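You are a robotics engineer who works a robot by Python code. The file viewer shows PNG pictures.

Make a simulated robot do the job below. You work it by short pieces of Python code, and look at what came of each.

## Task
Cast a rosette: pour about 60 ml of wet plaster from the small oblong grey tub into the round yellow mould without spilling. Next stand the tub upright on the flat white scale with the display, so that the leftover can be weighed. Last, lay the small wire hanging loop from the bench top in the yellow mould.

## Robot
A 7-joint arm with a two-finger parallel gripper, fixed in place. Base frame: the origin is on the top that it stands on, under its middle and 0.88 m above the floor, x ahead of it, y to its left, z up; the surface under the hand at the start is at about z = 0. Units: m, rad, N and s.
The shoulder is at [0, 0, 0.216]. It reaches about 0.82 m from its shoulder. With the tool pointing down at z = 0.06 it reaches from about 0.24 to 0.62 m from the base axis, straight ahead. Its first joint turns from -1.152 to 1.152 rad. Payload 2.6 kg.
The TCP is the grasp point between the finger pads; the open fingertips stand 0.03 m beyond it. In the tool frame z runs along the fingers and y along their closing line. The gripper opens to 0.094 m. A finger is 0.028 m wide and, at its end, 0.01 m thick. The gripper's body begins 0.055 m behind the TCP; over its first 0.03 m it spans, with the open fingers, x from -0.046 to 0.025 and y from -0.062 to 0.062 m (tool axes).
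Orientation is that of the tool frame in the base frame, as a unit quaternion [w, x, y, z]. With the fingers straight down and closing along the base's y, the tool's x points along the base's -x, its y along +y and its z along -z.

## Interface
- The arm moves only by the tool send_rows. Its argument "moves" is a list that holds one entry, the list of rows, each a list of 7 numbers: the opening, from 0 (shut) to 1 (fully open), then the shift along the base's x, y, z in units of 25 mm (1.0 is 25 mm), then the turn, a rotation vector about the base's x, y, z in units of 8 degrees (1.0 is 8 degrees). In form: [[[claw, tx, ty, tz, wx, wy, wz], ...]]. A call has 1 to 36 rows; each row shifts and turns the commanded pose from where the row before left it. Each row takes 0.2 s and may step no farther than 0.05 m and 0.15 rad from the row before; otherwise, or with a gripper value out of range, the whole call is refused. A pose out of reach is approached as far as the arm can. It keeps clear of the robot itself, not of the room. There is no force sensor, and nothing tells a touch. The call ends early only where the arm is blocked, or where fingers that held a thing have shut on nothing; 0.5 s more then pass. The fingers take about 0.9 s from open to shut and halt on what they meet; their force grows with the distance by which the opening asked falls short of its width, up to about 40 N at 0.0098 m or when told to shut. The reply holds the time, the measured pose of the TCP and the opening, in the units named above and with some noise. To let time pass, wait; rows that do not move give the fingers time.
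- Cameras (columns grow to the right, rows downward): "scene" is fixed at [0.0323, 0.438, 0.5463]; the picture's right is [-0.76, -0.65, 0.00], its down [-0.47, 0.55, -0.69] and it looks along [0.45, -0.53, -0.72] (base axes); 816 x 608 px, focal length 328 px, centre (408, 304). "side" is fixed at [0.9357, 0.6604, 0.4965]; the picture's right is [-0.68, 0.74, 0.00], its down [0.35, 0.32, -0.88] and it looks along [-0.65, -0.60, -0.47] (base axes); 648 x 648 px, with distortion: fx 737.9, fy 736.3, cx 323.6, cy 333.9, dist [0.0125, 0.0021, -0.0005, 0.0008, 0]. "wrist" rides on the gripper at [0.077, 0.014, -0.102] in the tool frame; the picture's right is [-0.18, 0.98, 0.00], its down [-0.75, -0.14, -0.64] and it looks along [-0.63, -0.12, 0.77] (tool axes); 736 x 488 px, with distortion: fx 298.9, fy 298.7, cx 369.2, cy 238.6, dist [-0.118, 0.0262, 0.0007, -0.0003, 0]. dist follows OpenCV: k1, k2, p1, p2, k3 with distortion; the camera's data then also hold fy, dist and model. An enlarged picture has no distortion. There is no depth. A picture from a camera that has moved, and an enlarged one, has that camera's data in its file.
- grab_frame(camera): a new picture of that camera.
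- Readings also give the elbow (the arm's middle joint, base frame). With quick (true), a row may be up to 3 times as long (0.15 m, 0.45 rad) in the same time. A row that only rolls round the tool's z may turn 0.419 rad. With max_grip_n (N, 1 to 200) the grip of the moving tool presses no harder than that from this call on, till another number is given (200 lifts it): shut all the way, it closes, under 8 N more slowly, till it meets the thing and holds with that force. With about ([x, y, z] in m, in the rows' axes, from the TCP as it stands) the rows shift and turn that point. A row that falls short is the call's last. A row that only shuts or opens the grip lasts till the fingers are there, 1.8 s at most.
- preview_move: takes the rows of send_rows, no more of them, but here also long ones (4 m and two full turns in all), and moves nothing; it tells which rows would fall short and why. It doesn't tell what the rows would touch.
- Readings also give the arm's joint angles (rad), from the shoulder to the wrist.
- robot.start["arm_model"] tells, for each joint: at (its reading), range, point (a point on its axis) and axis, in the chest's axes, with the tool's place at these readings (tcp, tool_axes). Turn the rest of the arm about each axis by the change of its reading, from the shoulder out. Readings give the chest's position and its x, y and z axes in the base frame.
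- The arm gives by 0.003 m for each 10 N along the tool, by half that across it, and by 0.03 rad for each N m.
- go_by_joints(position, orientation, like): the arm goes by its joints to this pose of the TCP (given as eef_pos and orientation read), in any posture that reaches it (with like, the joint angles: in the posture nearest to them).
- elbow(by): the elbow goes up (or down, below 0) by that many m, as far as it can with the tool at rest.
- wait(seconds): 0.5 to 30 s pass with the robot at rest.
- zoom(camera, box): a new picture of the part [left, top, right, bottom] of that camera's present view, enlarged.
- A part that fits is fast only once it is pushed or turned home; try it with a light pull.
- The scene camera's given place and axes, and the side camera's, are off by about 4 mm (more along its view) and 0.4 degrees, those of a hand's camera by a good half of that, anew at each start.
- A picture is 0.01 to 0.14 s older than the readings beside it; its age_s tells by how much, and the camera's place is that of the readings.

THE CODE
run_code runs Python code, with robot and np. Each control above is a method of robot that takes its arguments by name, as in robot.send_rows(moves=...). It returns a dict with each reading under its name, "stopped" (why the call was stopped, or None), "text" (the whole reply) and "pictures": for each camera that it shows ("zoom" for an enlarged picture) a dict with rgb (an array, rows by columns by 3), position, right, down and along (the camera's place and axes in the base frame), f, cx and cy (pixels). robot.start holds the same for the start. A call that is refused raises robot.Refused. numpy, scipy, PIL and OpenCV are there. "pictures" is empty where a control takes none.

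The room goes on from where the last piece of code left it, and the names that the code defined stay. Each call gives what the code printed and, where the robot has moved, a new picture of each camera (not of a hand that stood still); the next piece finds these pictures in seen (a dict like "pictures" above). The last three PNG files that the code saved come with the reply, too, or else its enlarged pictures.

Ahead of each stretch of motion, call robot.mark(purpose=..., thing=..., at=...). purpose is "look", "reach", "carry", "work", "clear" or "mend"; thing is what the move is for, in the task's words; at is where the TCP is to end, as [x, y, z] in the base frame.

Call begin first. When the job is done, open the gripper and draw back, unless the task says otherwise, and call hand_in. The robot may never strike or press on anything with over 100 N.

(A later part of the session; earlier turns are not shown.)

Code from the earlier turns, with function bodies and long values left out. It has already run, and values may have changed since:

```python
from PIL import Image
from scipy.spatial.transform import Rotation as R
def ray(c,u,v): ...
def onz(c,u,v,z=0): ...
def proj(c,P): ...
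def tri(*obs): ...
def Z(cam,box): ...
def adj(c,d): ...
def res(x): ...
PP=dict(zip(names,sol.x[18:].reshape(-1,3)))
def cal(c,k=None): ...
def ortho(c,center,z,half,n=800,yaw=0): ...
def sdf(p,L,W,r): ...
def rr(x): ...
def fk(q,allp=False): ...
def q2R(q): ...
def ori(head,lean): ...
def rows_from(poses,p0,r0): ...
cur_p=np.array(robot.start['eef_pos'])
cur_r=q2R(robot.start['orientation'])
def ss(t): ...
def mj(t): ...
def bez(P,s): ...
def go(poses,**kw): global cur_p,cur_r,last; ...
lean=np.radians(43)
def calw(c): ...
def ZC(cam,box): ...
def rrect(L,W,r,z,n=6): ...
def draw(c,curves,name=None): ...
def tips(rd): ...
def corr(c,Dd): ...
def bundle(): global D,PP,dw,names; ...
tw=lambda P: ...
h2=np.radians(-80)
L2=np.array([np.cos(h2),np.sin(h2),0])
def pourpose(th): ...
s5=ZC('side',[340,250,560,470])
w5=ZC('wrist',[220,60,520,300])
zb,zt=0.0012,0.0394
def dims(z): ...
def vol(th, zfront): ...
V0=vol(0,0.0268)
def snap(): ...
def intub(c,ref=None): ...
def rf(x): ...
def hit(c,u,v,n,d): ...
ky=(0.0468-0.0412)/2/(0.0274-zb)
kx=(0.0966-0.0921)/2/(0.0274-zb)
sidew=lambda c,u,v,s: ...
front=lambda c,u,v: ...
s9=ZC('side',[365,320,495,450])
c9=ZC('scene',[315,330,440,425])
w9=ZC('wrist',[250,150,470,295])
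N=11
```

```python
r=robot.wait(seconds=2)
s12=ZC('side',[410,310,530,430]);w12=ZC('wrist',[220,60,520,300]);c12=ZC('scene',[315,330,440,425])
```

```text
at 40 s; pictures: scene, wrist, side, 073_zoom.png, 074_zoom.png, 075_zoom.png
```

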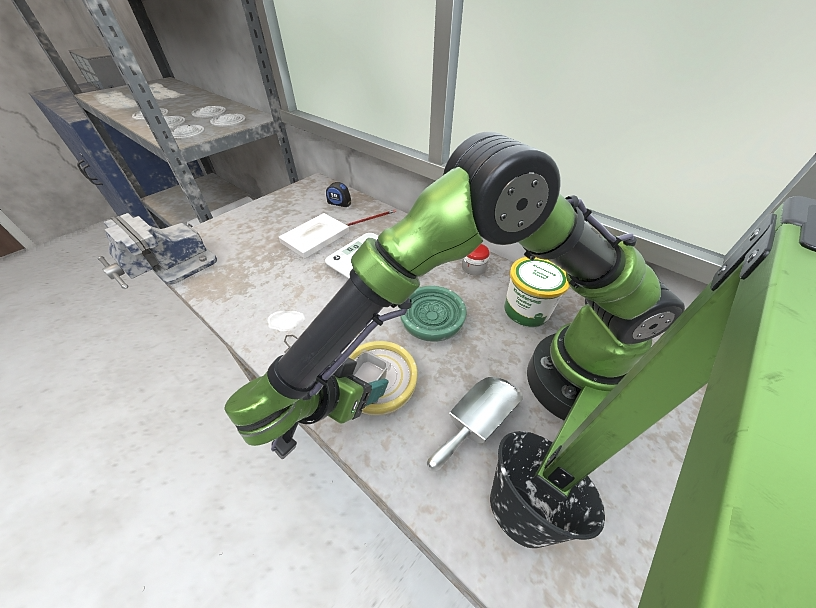

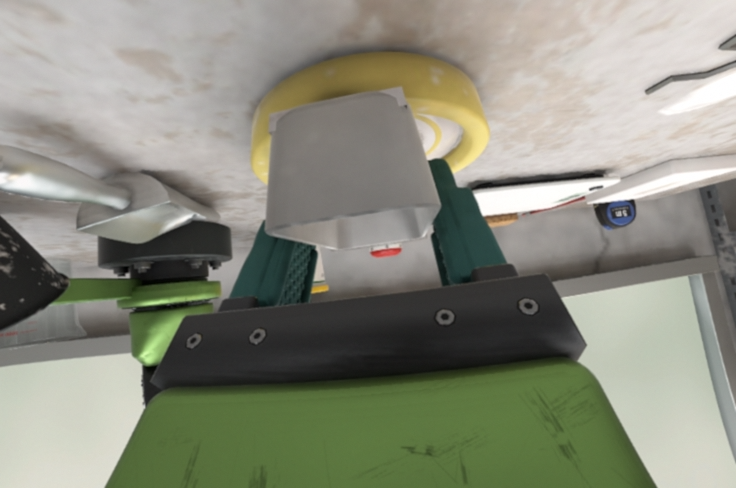

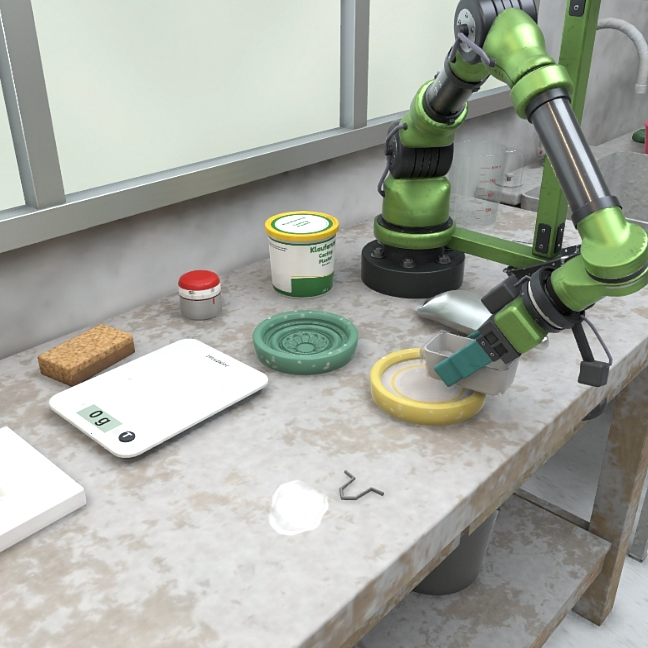

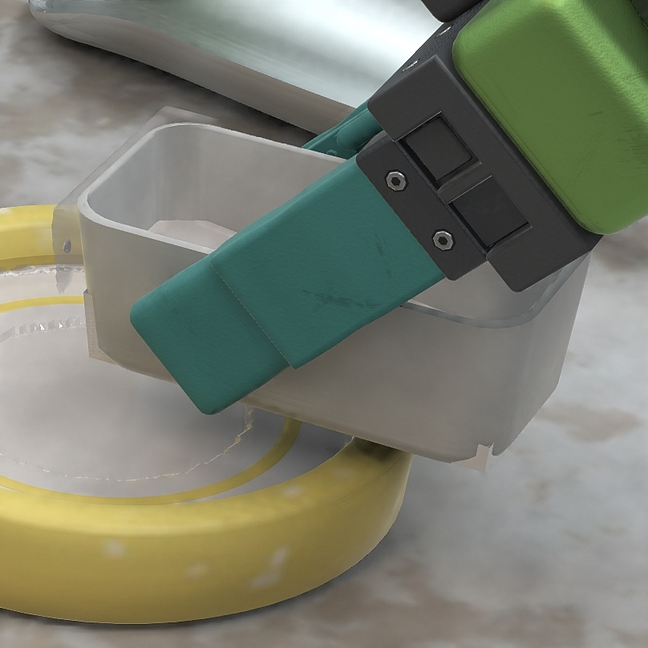

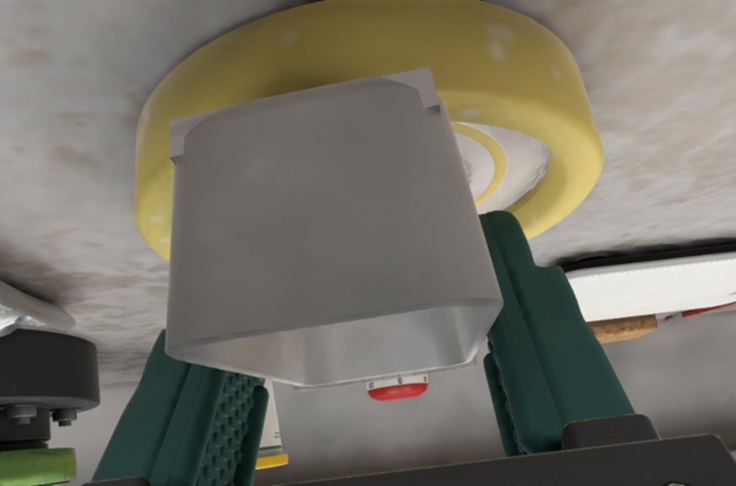

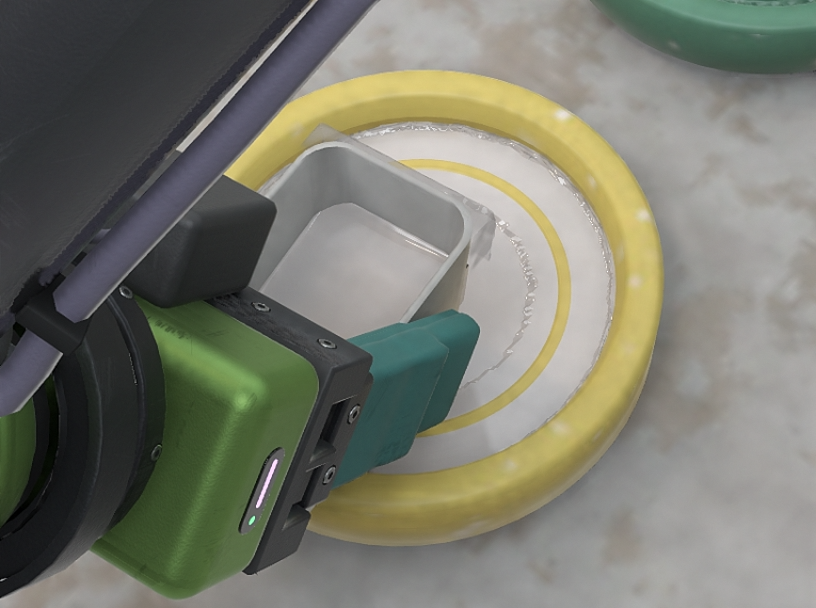

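```python
rear=lambda c,u,v:hit(intub(c),u,v,[-1,0,-kx],0.04605-kx*zb)
print('rear now',rear(w12,441,106),rear(w12,170,156),'bottom',rear(w12,430,68),rear(w12,171,120),'before',rear(w5,471,217),rear(w5,164,267))
Rb=R.from_rotvec([0,0,h2]);org=cur_p-[0,0,.038]
def sideh(c,u,v):
    o=dict(c)
    for k in('right','down','along'): o[k]=Rb.inv().apply(c[k])
    o['position']=Rb.inv().apply(c['position']-org)
    return hit(o,u,v,[0,1,-ky],0.0209-ky*zb)
fb,ft,rb_,rt_=[sideh(s12,*uv) for uv in((89,357),(85,290),(484,471),(491,445))]
print(fb,ft,rb_,rt_)
print('before',[sideh(s5,*uv) for uv in((254,368),(251,313),(470,433),(481,381))])
lv=zb+((ft[2]-fb[2])+(rt_[2]-rb_[2]))/2
print(lv,vol(0,lv),vol(0,.027)-vol(0,lv))
```

```text
rear now [-0.0467  0.0221  0.0083] [-0.0466 -0.0219  0.0078] bottom [-0.0461  0.0214  0.0013] [-0.0461 -0.0215  0.0013] before [-0.0483  0.0237  0.0272] [-0.0482 -0.0238  0.0267]
[0.0467 0.0209 0.001 ] [0.048  0.0228 0.0187] [-0.0448  0.0211  0.0028] [-0.0458  0.0218  0.01  ]
before [array([0.0471, 0.021 , 0.0026]), array([0.0489, 0.0239, 0.0291]), array([-0.0448,  0.0211,  0.003 ]), array([-0.0472,  0.0238,  0.0288])]
0.013672461409649332 49.43164584251799 57.602485013931236
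at 40 s; pictures: none, as the robot has not moved
```

```python
ps=np.array([0.497,0.001,0.056])
robot.mark(purpose='carry',thing='grey tub onto the flat white scale',at=ps.tolist())
p0=cur_p.copy();N=22
poses=[(0,bez([p0,p0+[.04,-.04,.03],ps+[0,0,.05],ps+[0,0,.025],ps],ss(i/N)),ori(h2,lean)) for i in range(1,N+1)]
print(np.array([p[1] for p in poses]))
print(robot.preview_move(moves=[rows_from(poses,cur_p,cur_r)])['text'])
go(poses)
s13=ZC('side',[60,300,260,480]);w13=ZC('wrist',[220,60,520,300])
```

```text
[[0.2721 0.2822 0.0767]
 [0.2752 0.2789 0.0787]
 [0.2813 0.2722 0.0816]
 [0.2908 0.2612 0.0851]
 [0.3044 0.245  0.0887]
 [0.322  0.2236 0.0921]
 [0.343  0.1976 0.0947]
 [0.3664 0.1682 0.0965]
 [0.3908 0.1374 0.0971]
 [0.4146 0.1071 0.0966]
 [0.4364 0.0792 0.0948]
 [0.4551 0.0552 0.0918]
 [0.47   0.036  0.088 ]
 [0.481  0.0217 0.0835]
 [0.4885 0.012  0.0786]
 [0.493  0.0061 0.0737]
 [0.4955 0.003  0.0689]
 [0.4965 0.0016 0.0647]
 [0.4969 0.0011 0.0611]
 [0.497  0.001  0.0583]
 [0.497  0.001  0.0566]
 [0.497  0.001  0.056 ]]
every row is in reach
time_s: 44.9
eef_pos: [0.4982, -0.0014, 0.0552]
orientation: [0.282, 0.598, 0.712, -0.237]
width: 0.0575
joint angles: [-0.311, 0.857, -0.049, 1.487, -1.189, 1.271, 1.84]
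elbow: [0.2421, 0.0758, 0.3974]
joints allow a turn about the tool's z of: [1.222, -4.887]
chest position: [0.0004, 0.0003, 0.2163]
chest axes: [[1.0, 0.0, 0.0], [0.0, 1.0, 0.0], [0.0, 0.0, 1.0]]
err [ 0.0012 -0.0024 -0.0008] [-0.223  -0.0266 -0.0578]
at 45 s; pictures: scene, wrist, side, 079_zoom.png, 080_zoom.png
```

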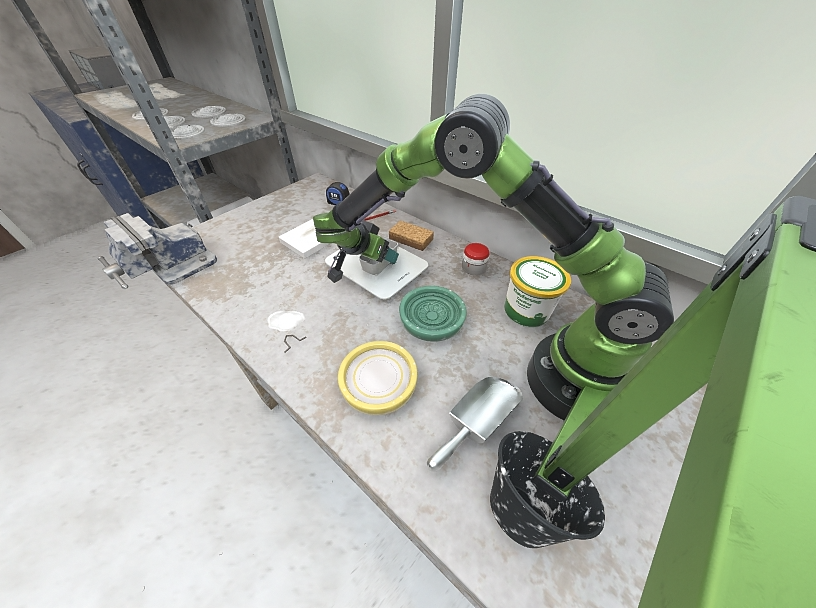

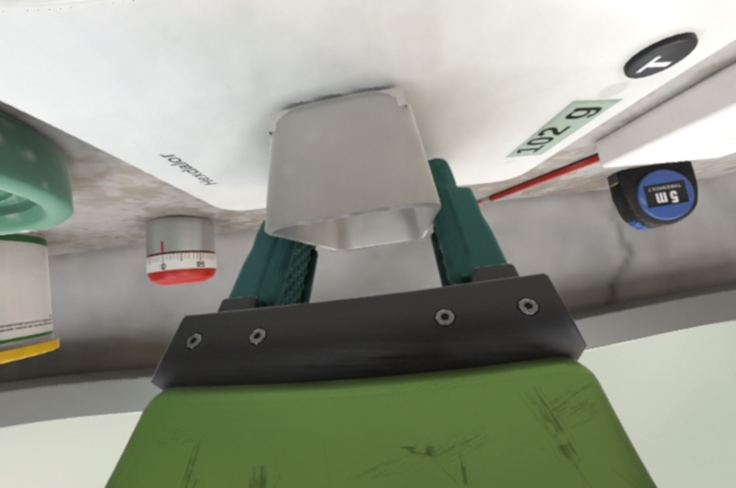

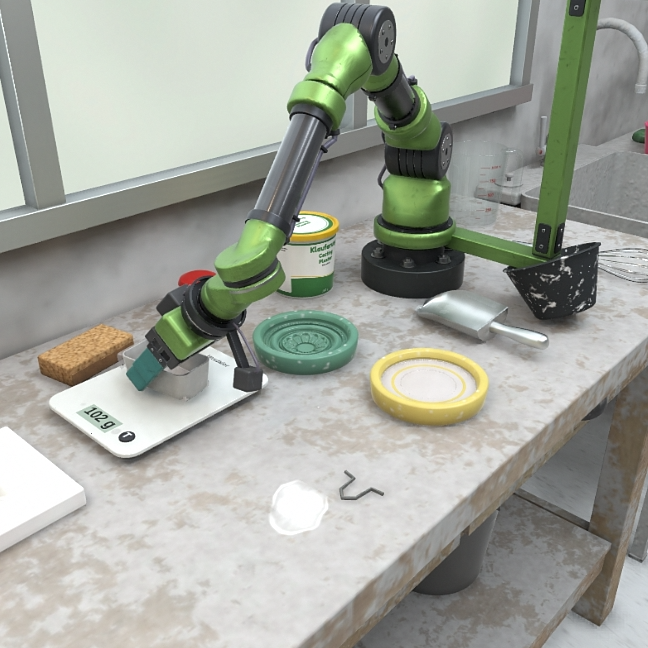

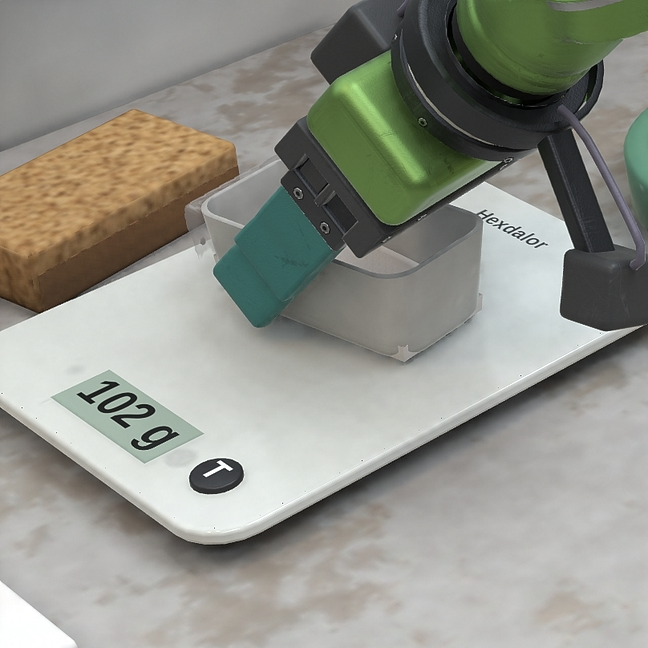

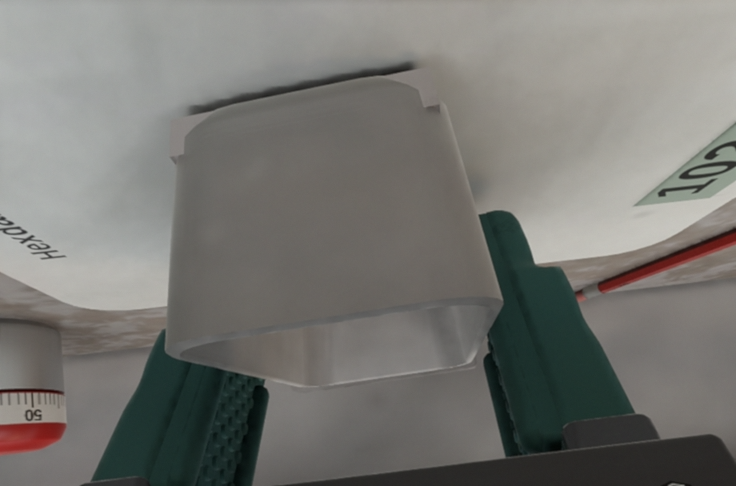

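```python
back=ps+[0,0,.06]-L2*.045
robot.mark(purpose='clear',thing='grey tub on the scale',at=back.tolist())
go([(0.88,cur_p,cur_r)]+[(0.88,ps+(back-ps)*t,cur_r) for t in(.1,.33,.65,1)])
hl=np.radians(-1.3)
pl=np.array([0.4875,0.2835,0.0312]);pre=pl+[0,0,.03]
robot.mark(purpose='reach',thing='small wire hanging loop',at=pl.tolist())
p0=cur_p.copy();N=17
poses=[(0.88-0.38*ss(min(1,max(0,(i-3)/10))),bez([p0,p0+[-.005,.07,.04],pre+[0,0,.07],pre],ss(i/N)),ori(h2+(hl-h2)*ss(i/N),lean*(1-ss(i/N)))) for i in range(1,N+1)]
rw=np.array(rows_from(poses,cur_p,cur_r));print(np.linalg.norm(rw[:,1:4],axis=1).max()*.025,np.radians(8)*np.linalg.norm(rw[:,4:],axis=1).max())
go(poses)
rd14=last
s14=ZC('side',[305,420,415,530]);w14=ZC('wrist',[260,60,480,230]);c14=ZC('scene',[250,300,335,365])
lp=np.array([PP['loop%d'%i] for i in range(7)]);lpc=[(np.r_[lp,lp[::-1]],(255,0,0))]
draw(s14,lpc+tips(last),'a.png');draw(w14,lpc+tips(last),'b.png');draw(c14,lpc+tips(last),'c.png');
```

```text
time_s: 46.9
eef_pos: [0.4878, 0.0445, 0.116]
orientation: [0.283, 0.597, 0.713, -0.236]
width: 0.0825
joint angles: [-0.405, 0.752, -0.051, 1.454, -1.175, 1.45, 1.719]
elbow: [0.2134, 0.0883, 0.4256]
joints allow a turn about the tool's z of: [2.967, -4.712]
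chest position: [0.0004, 0.0003, 0.2163]
chest axes: [[1.0, 0.0, 0.0], [0.0, 1.0, 0.0], [0.0, 0.0, 1.0]]
err [-0.0014 -0.0008  0.    ] [-0.215  -0.1176  0.1515]
0.027636448201651675 0.13792982004277662
time_s: 50.8
eef_pos: [0.4875, 0.2831, 0.0616]
orientation: [0.002, 0.013, 1.0, 0.0]
width: 0.0476
joint angles: [-0.286, 1.018, 0.494, 1.049, -0.848, 1.384, 0.382]
elbow: [0.2599, 0.0919, 0.3579]
joints allow a turn about the tool's z of: [4.014, -3.491]
chest position: [0.0004, 0.0003, 0.2163]
chest axes: [[1.0, 0.0, 0.0], [0.0, 1.0, 0.0], [0.0, 0.0, 1.0]]
err [ 0.     -0.0004  0.0004] [-0.0026 -0.2291 -0.1896]
at 51 s; pictures: scene, wrist, side, a.png, b.png, c.png
```

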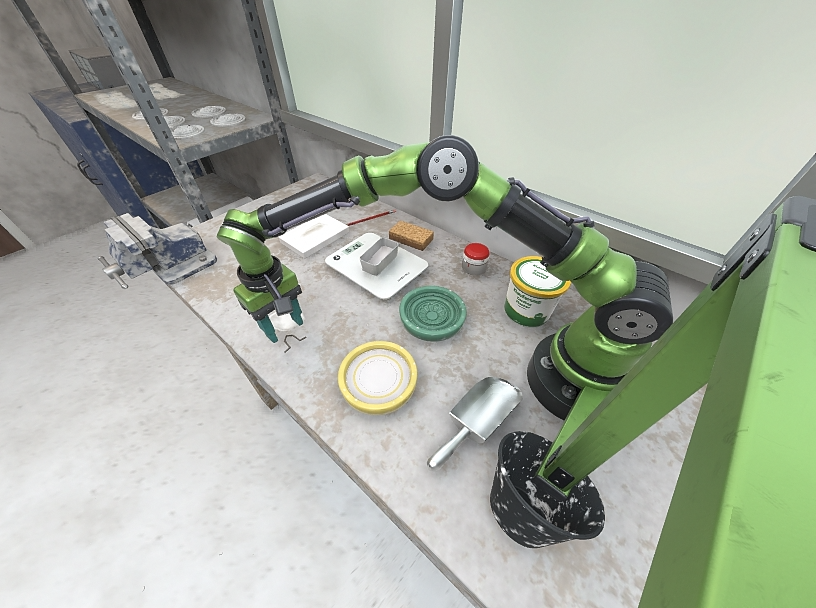

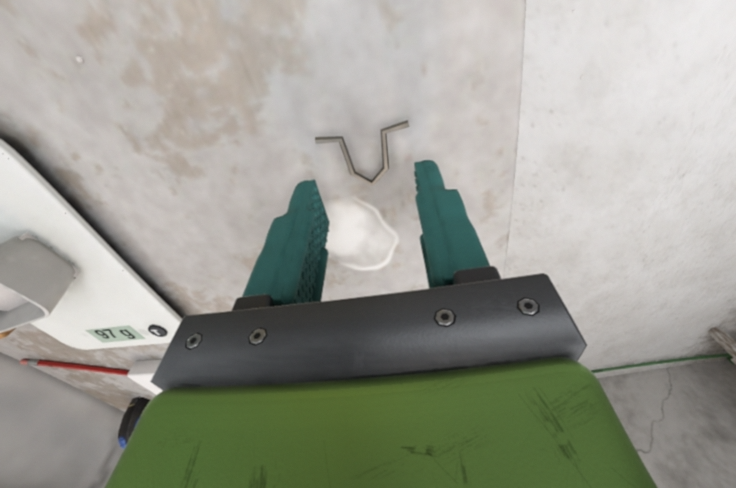

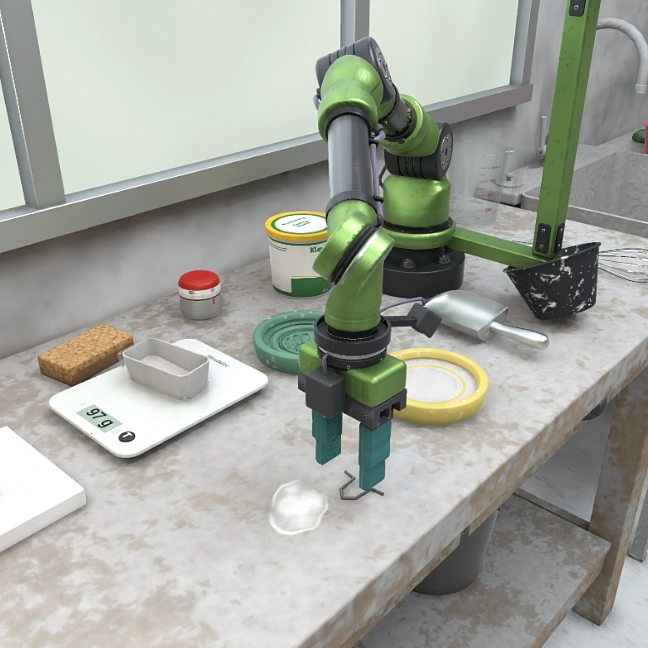

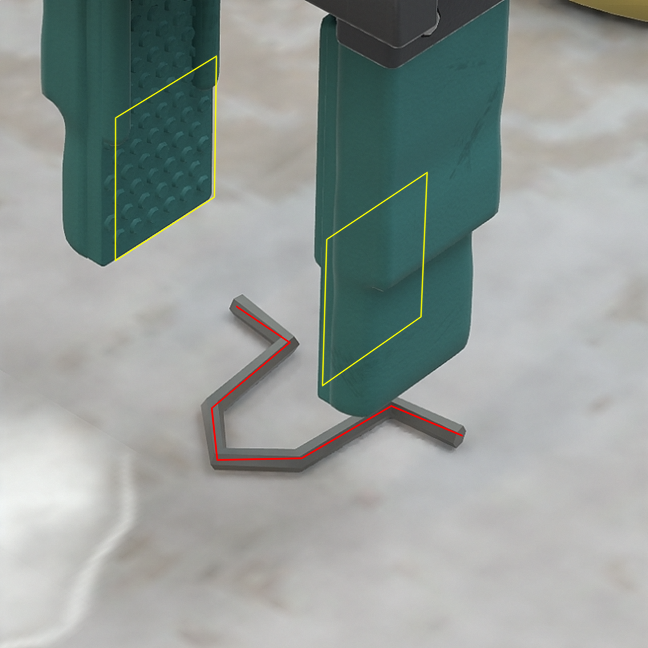

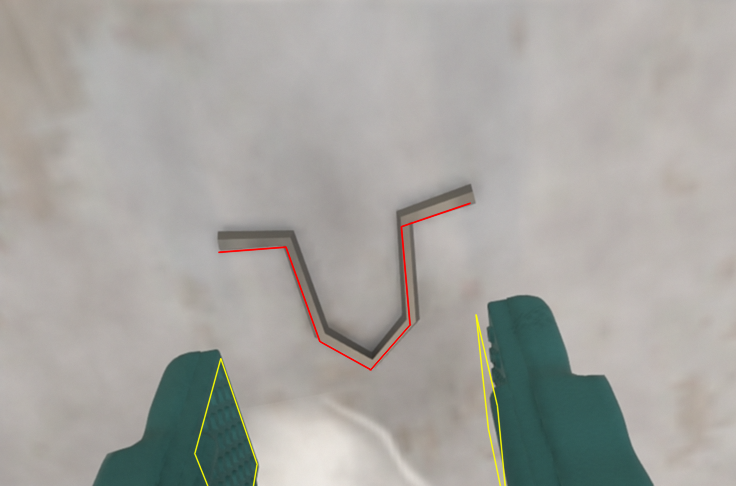

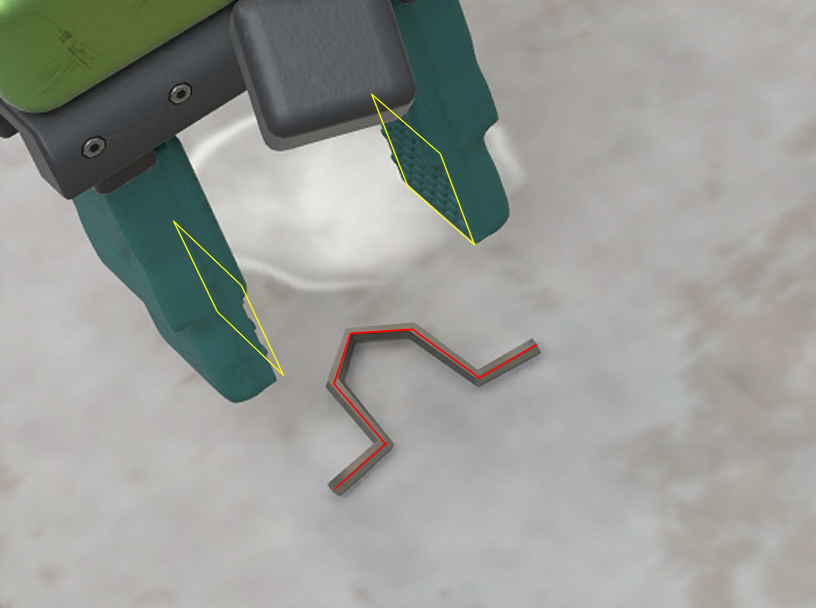

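```python
dropz=ZC('wrist',[30,25,130,92]);Image.fromarray(dropz['rgb']).save('drop.png')
pd_=onz(calw(seen['wrist']),78,59,0);print('white dot at',pd_)
pl=np.array([0.486,0.2835,0.0311])
robot.mark(purpose='reach',thing='small wire hanging loop',at=pl.tolist())
p0=cur_p.copy();N=6
go([(0.5-0.08*ss(i/N),p0+(pl-p0)*ss(i/N),cur_r) for i in range(1,N+1)])
go([(0,cur_p,cur_r)],max_grip_n=10)
s15=ZC('side',[305,420,415,530]);w15=ZC('wrist',[260,90,480,240]);c15=ZC('scene',[250,300,335,365])
Image.fromarray(s15['rgb']).save('a.png');Image.fromarray(w15['rgb']).save('b.png')
```

```text
white dot at [0.3912 0.1513 0.    ]
time_s: 52.6
eef_pos: [0.4854, 0.2817, 0.0308]
orientation: [0.002, 0.014, 1.0, 0.001]
width: 0.039
joint angles: [-0.286, 1.061, 0.483, 1.066, -0.84, 1.311, 0.421]
elbow: [0.2666, 0.0941, 0.3451]
joints allow a turn about the tool's z of: [3.665, -3.491]
chest position: [0.0004, 0.0003, 0.2163]
chest axes: [[1.0, 0.0, 0.0], [0.0, 1.0, 0.0], [0.0, 0.0, 1.0]]
err [-0.0006 -0.0018 -0.0003] [ 0.112  -0.2304 -0.3042]
time_s: 54.0
eef_pos: [0.4855, 0.2817, 0.0308]
orientation: [0.002, 0.014, 1.0, 0.001]
width: 0.0257
joint angles: [-0.286, 1.061, 0.485, 1.066, -0.84, 1.311, 0.421]
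elbow: [0.2666, 0.0941, 0.3451]
joints allow a turn about the tool's z of: [3.665, -3.491]
chest position: [0.0004, 0.0003, 0.2163]
chest axes: [[1.0, 0.0, 0.0], [0.0, 1.0, 0.0], [0.0, 0.0, 1.0]]
err [-0.0005 -0.0018 -0.0003] [ 0.112  -0.2304 -0.3042]
at 54 s; pictures: scene, wrist, side, drop.png, a.png, b.png
```

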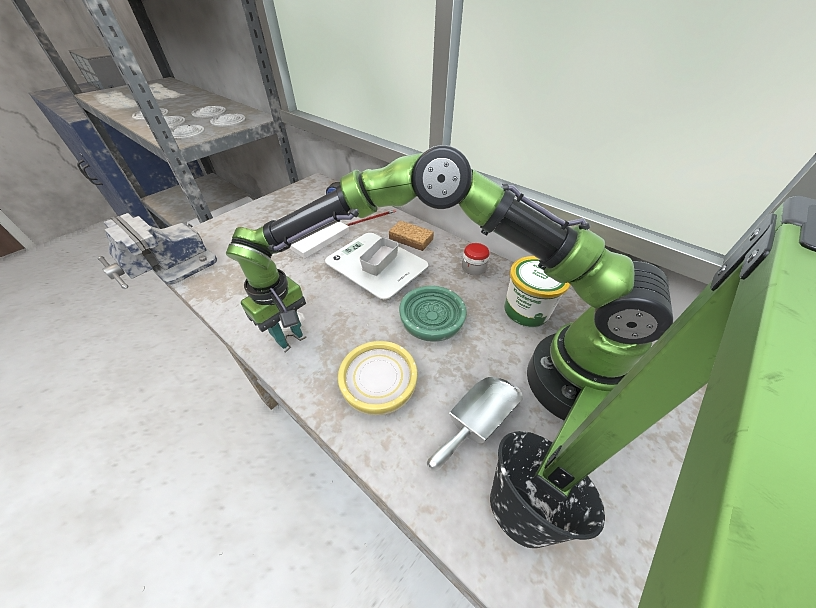

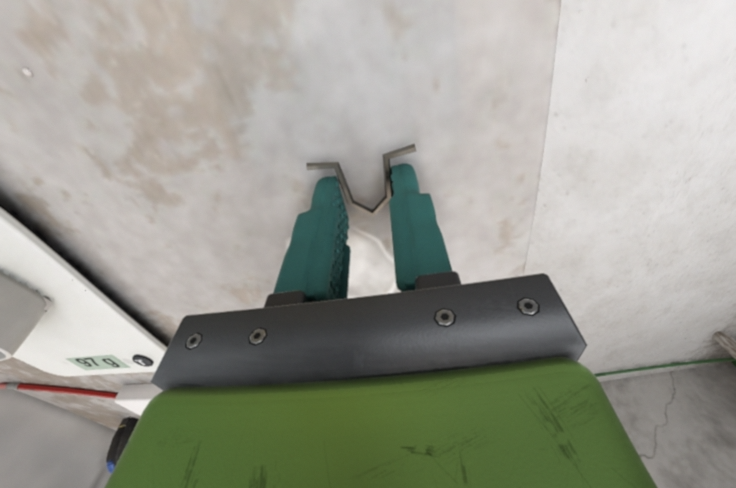

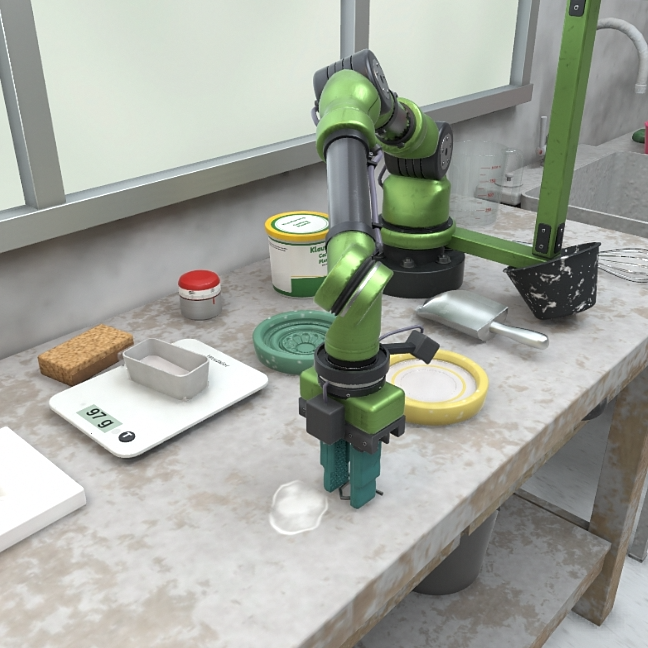

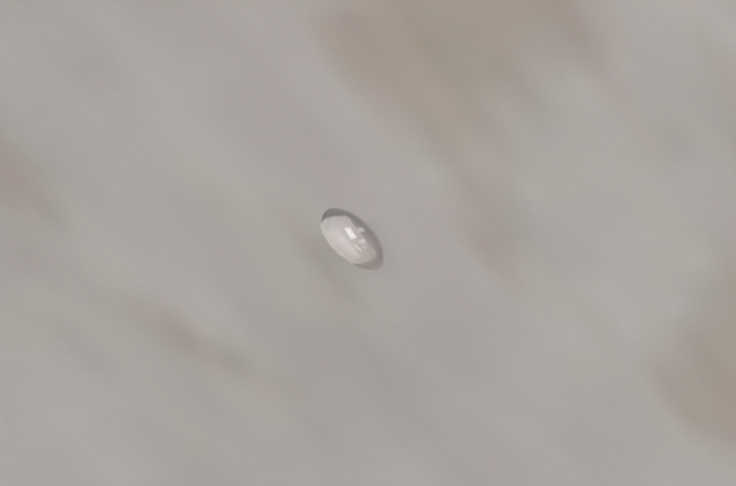

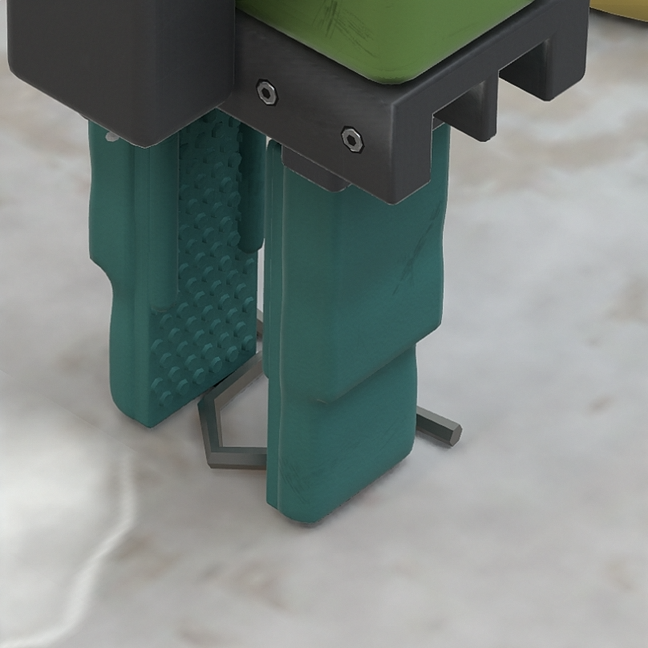

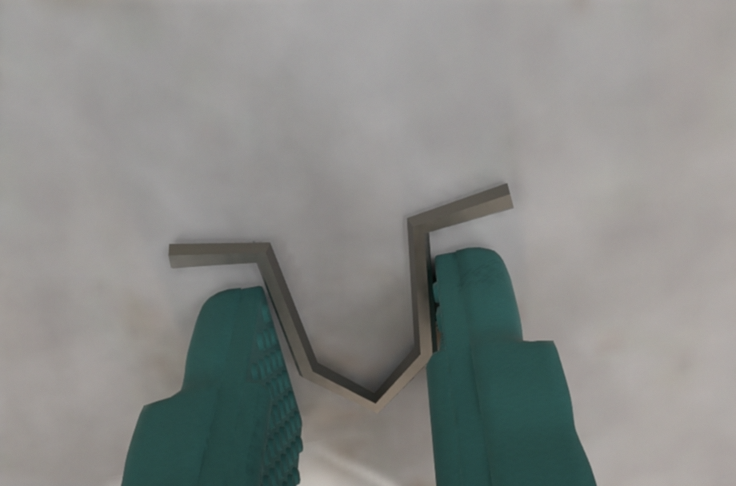

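```python
pm=np.array([0.292,0.2325,0.0485])
robot.mark(purpose='carry',thing='wire hanging loop into the yellow mould',at=pm.tolist())
p0=cur_p.copy();N=18
poses=[(0,bez([p0,p0+[0,0,.06],(p0+pm)/2+[0,0,.05],pm+[0,0,.055],pm+[0,0,.03],pm],ss(i/N)),cur_r) for i in range(1,N+1)]
print(np.array([p[1] for p in poses]))
go(poses)
s16=ZC('side',[365,310,495,440]);w16=ZC('wrist',[200,50,540,275]);c16=ZC('scene',[315,330,440,425])
```

```text
[[0.4859 0.2835 0.0337]
 [0.4849 0.2832 0.0407]
 [0.4811 0.2822 0.0502]
 [0.4725 0.2799 0.0606]
 [0.458  0.2761 0.0702]
 [0.4375 0.2707 0.0783]
 [0.4124 0.2642 0.0843]
 [0.3852 0.257  0.088 ]
 [0.3587 0.25   0.0894]
 [0.3355 0.2439 0.0884]
 [0.3173 0.2391 0.0851]
 [0.3047 0.2359 0.0799]
 [0.2973 0.2339 0.0733]
 [0.2937 0.2329 0.0661]
 [0.2924 0.2326 0.0592]
 [0.292  0.2325 0.0536]
 [0.292  0.2325 0.0498]
 [0.292  0.2325 0.0485]]
time_s: 58.0
eef_pos: [0.2931, 0.232, 0.0479]
orientation: [0.002, 0.014, 1.0, 0.001]
width: 0.0257
joint angles: [-0.147, 0.555, 0.63, 2.03, -0.716, 0.824, 0.906]
elbow: [0.1797, 0.0411, 0.4703]
joints allow a turn about the tool's z of: [2.793, -4.189]
chest position: [0.0004, 0.0003, 0.2163]
chest axes: [[1.0, 0.0, 0.0], [0.0, 1.0, 0.0], [0.0, 0.0, 1.0]]
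err [ 0.0011 -0.0005 -0.0006] [ 0.112  -0.2304 -0.3042]
at 58 s; pictures: scene, wrist, side, 096_zoom.png, 097_zoom.png, 098_zoom.png
```

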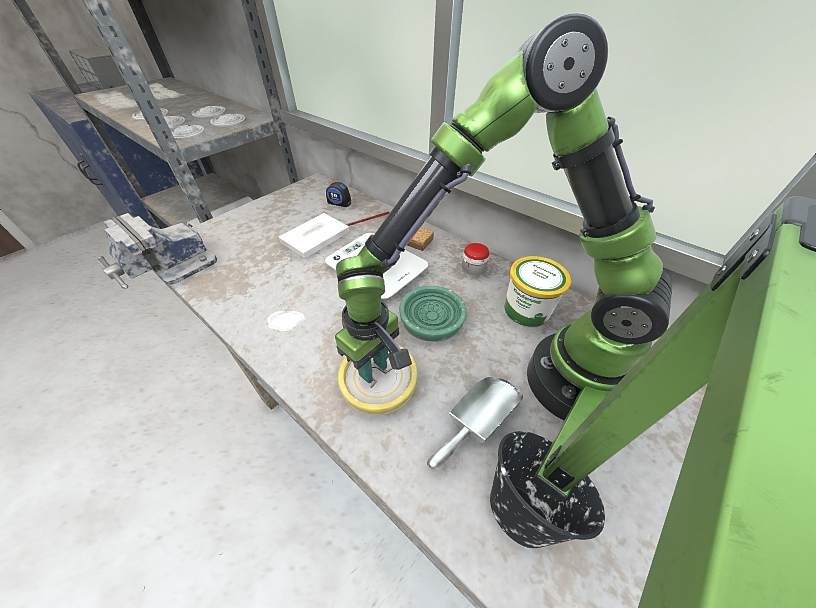

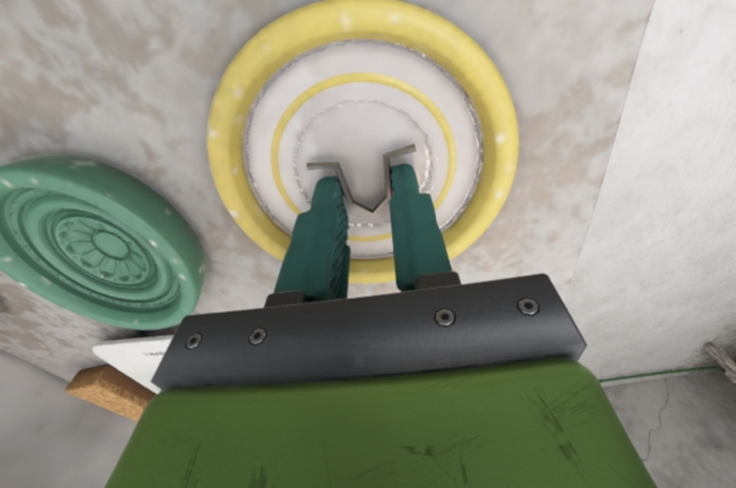

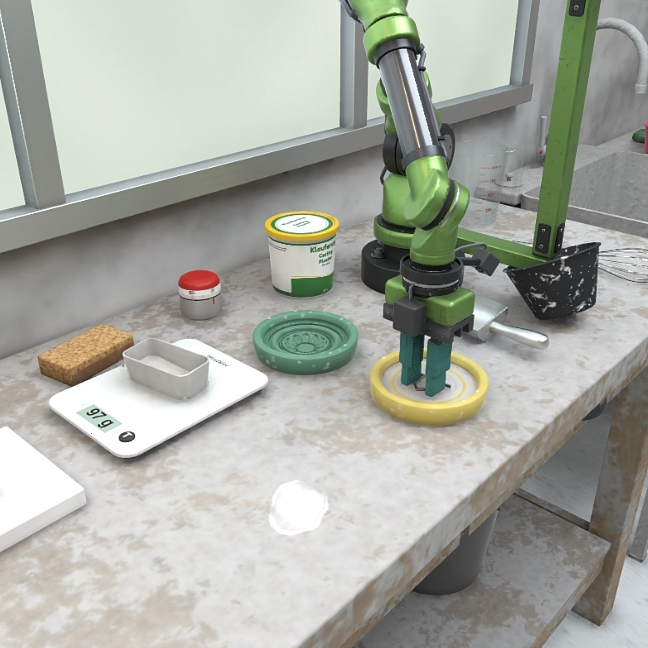

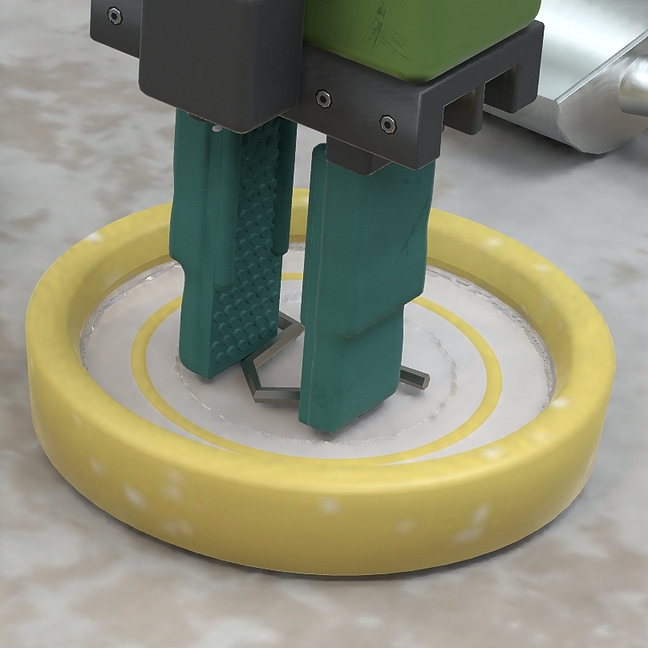

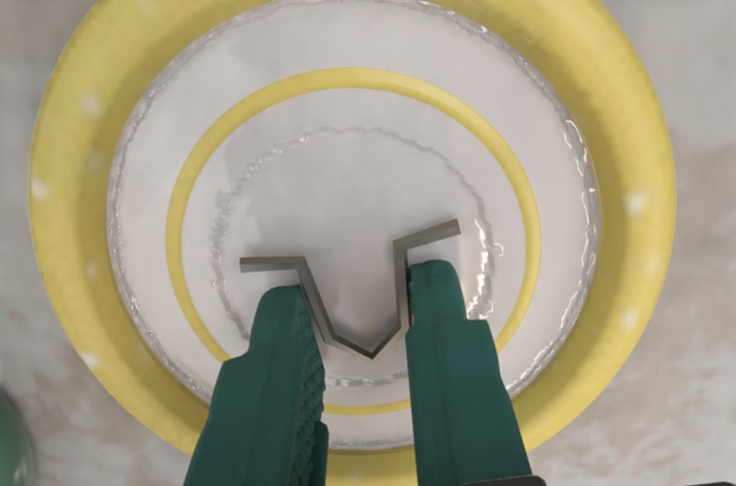

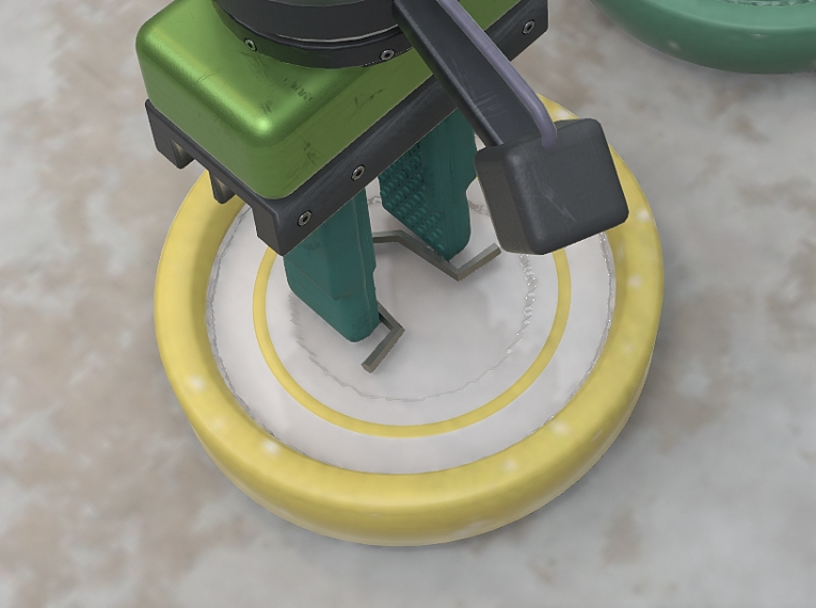

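```python
up=pm+[0,0,.14]
robot.mark(purpose='clear',thing='wire hanging loop in the yellow mould',at=up.tolist())
N=8
go([(0.42,cur_p,cur_r)]+[(0.42+0.58*ss(max(0,(i-2)/(N-2))),pm+(up-pm)*ss(i/N),cur_r) for i in range(1,N+1)])
s17=ZC('side',[30,280,510,560]);w17=ZC('wrist',[260,40,470,180]);c17=ZC('scene',[315,330,440,425])
```

```text
time_s: 61.0
eef_pos: [0.2939, 0.2323, 0.189]
orientation: [0.003, 0.013, 1.0, 0.0]
width: 0.0939
joint angles: [-0.014, 0.262, 0.759, 1.876, -0.559, 1.271, 0.525]
elbow: [0.0977, 0.0214, 0.512]
joints allow a turn about the tool's z of: [2.618, -3.84]
chest position: [0.0004, 0.0003, 0.2163]
chest axes: [[1.0, 0.0, 0.0], [0.0, 1.0, 0.0], [0.0, 0.0, 1.0]]
err [ 0.0019 -0.0002  0.0005] [-0.0039 -0.3437 -0.1896]
at 61 s; pictures: scene, wrist, side, 101_zoom.png, 102_zoom.png, 103_zoom.png
```

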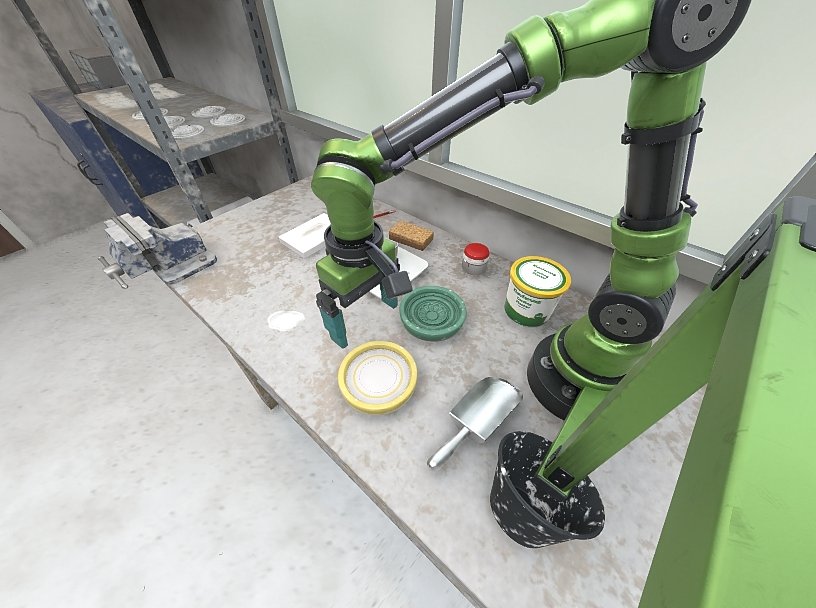

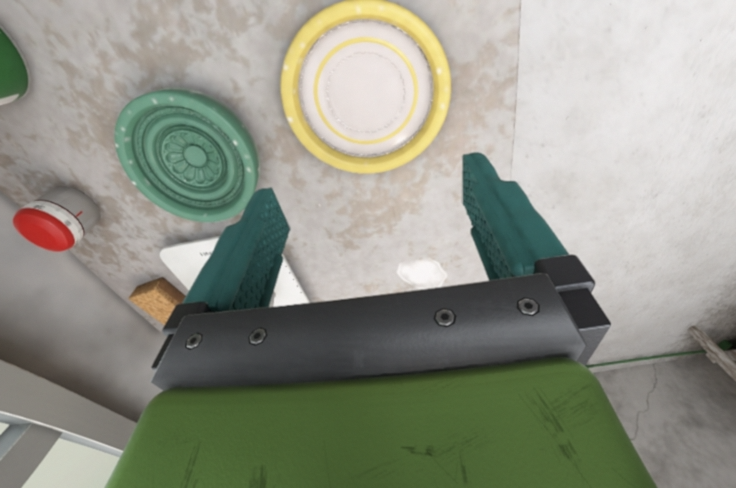

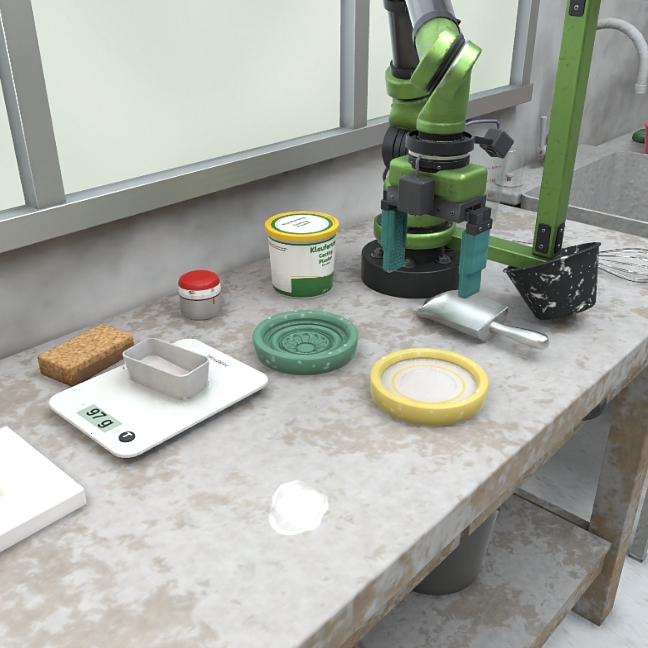

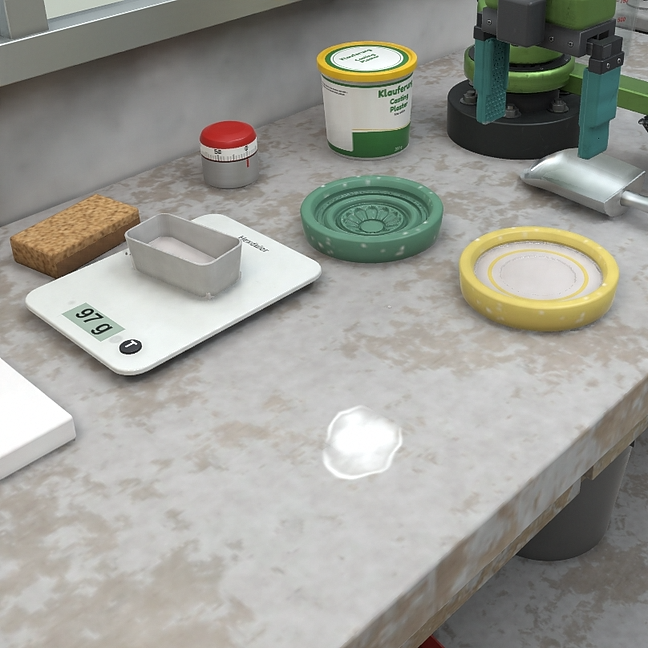

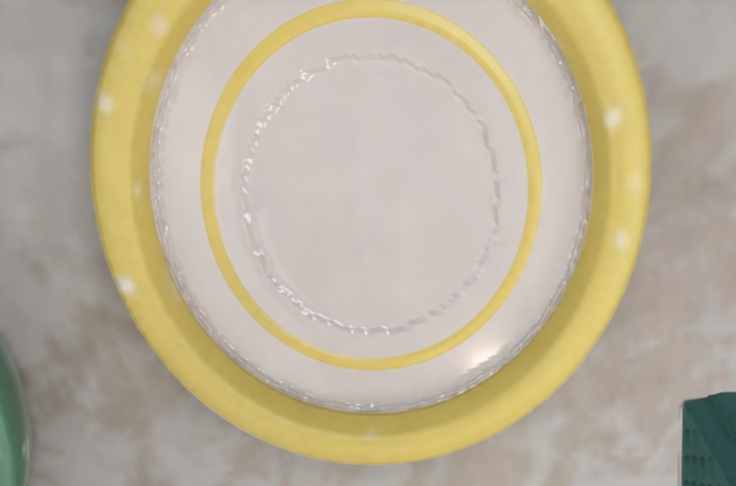

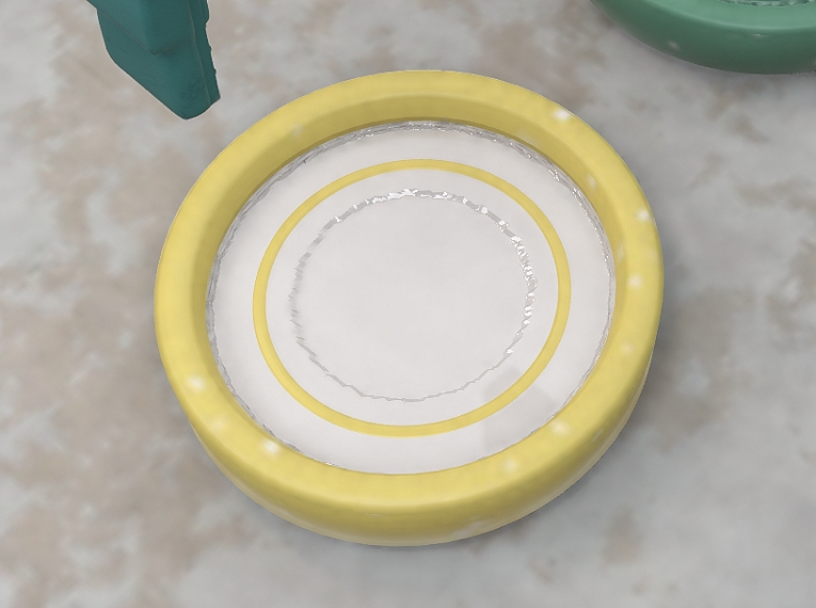

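Request:
hand_in()

```text
Handed in.
```

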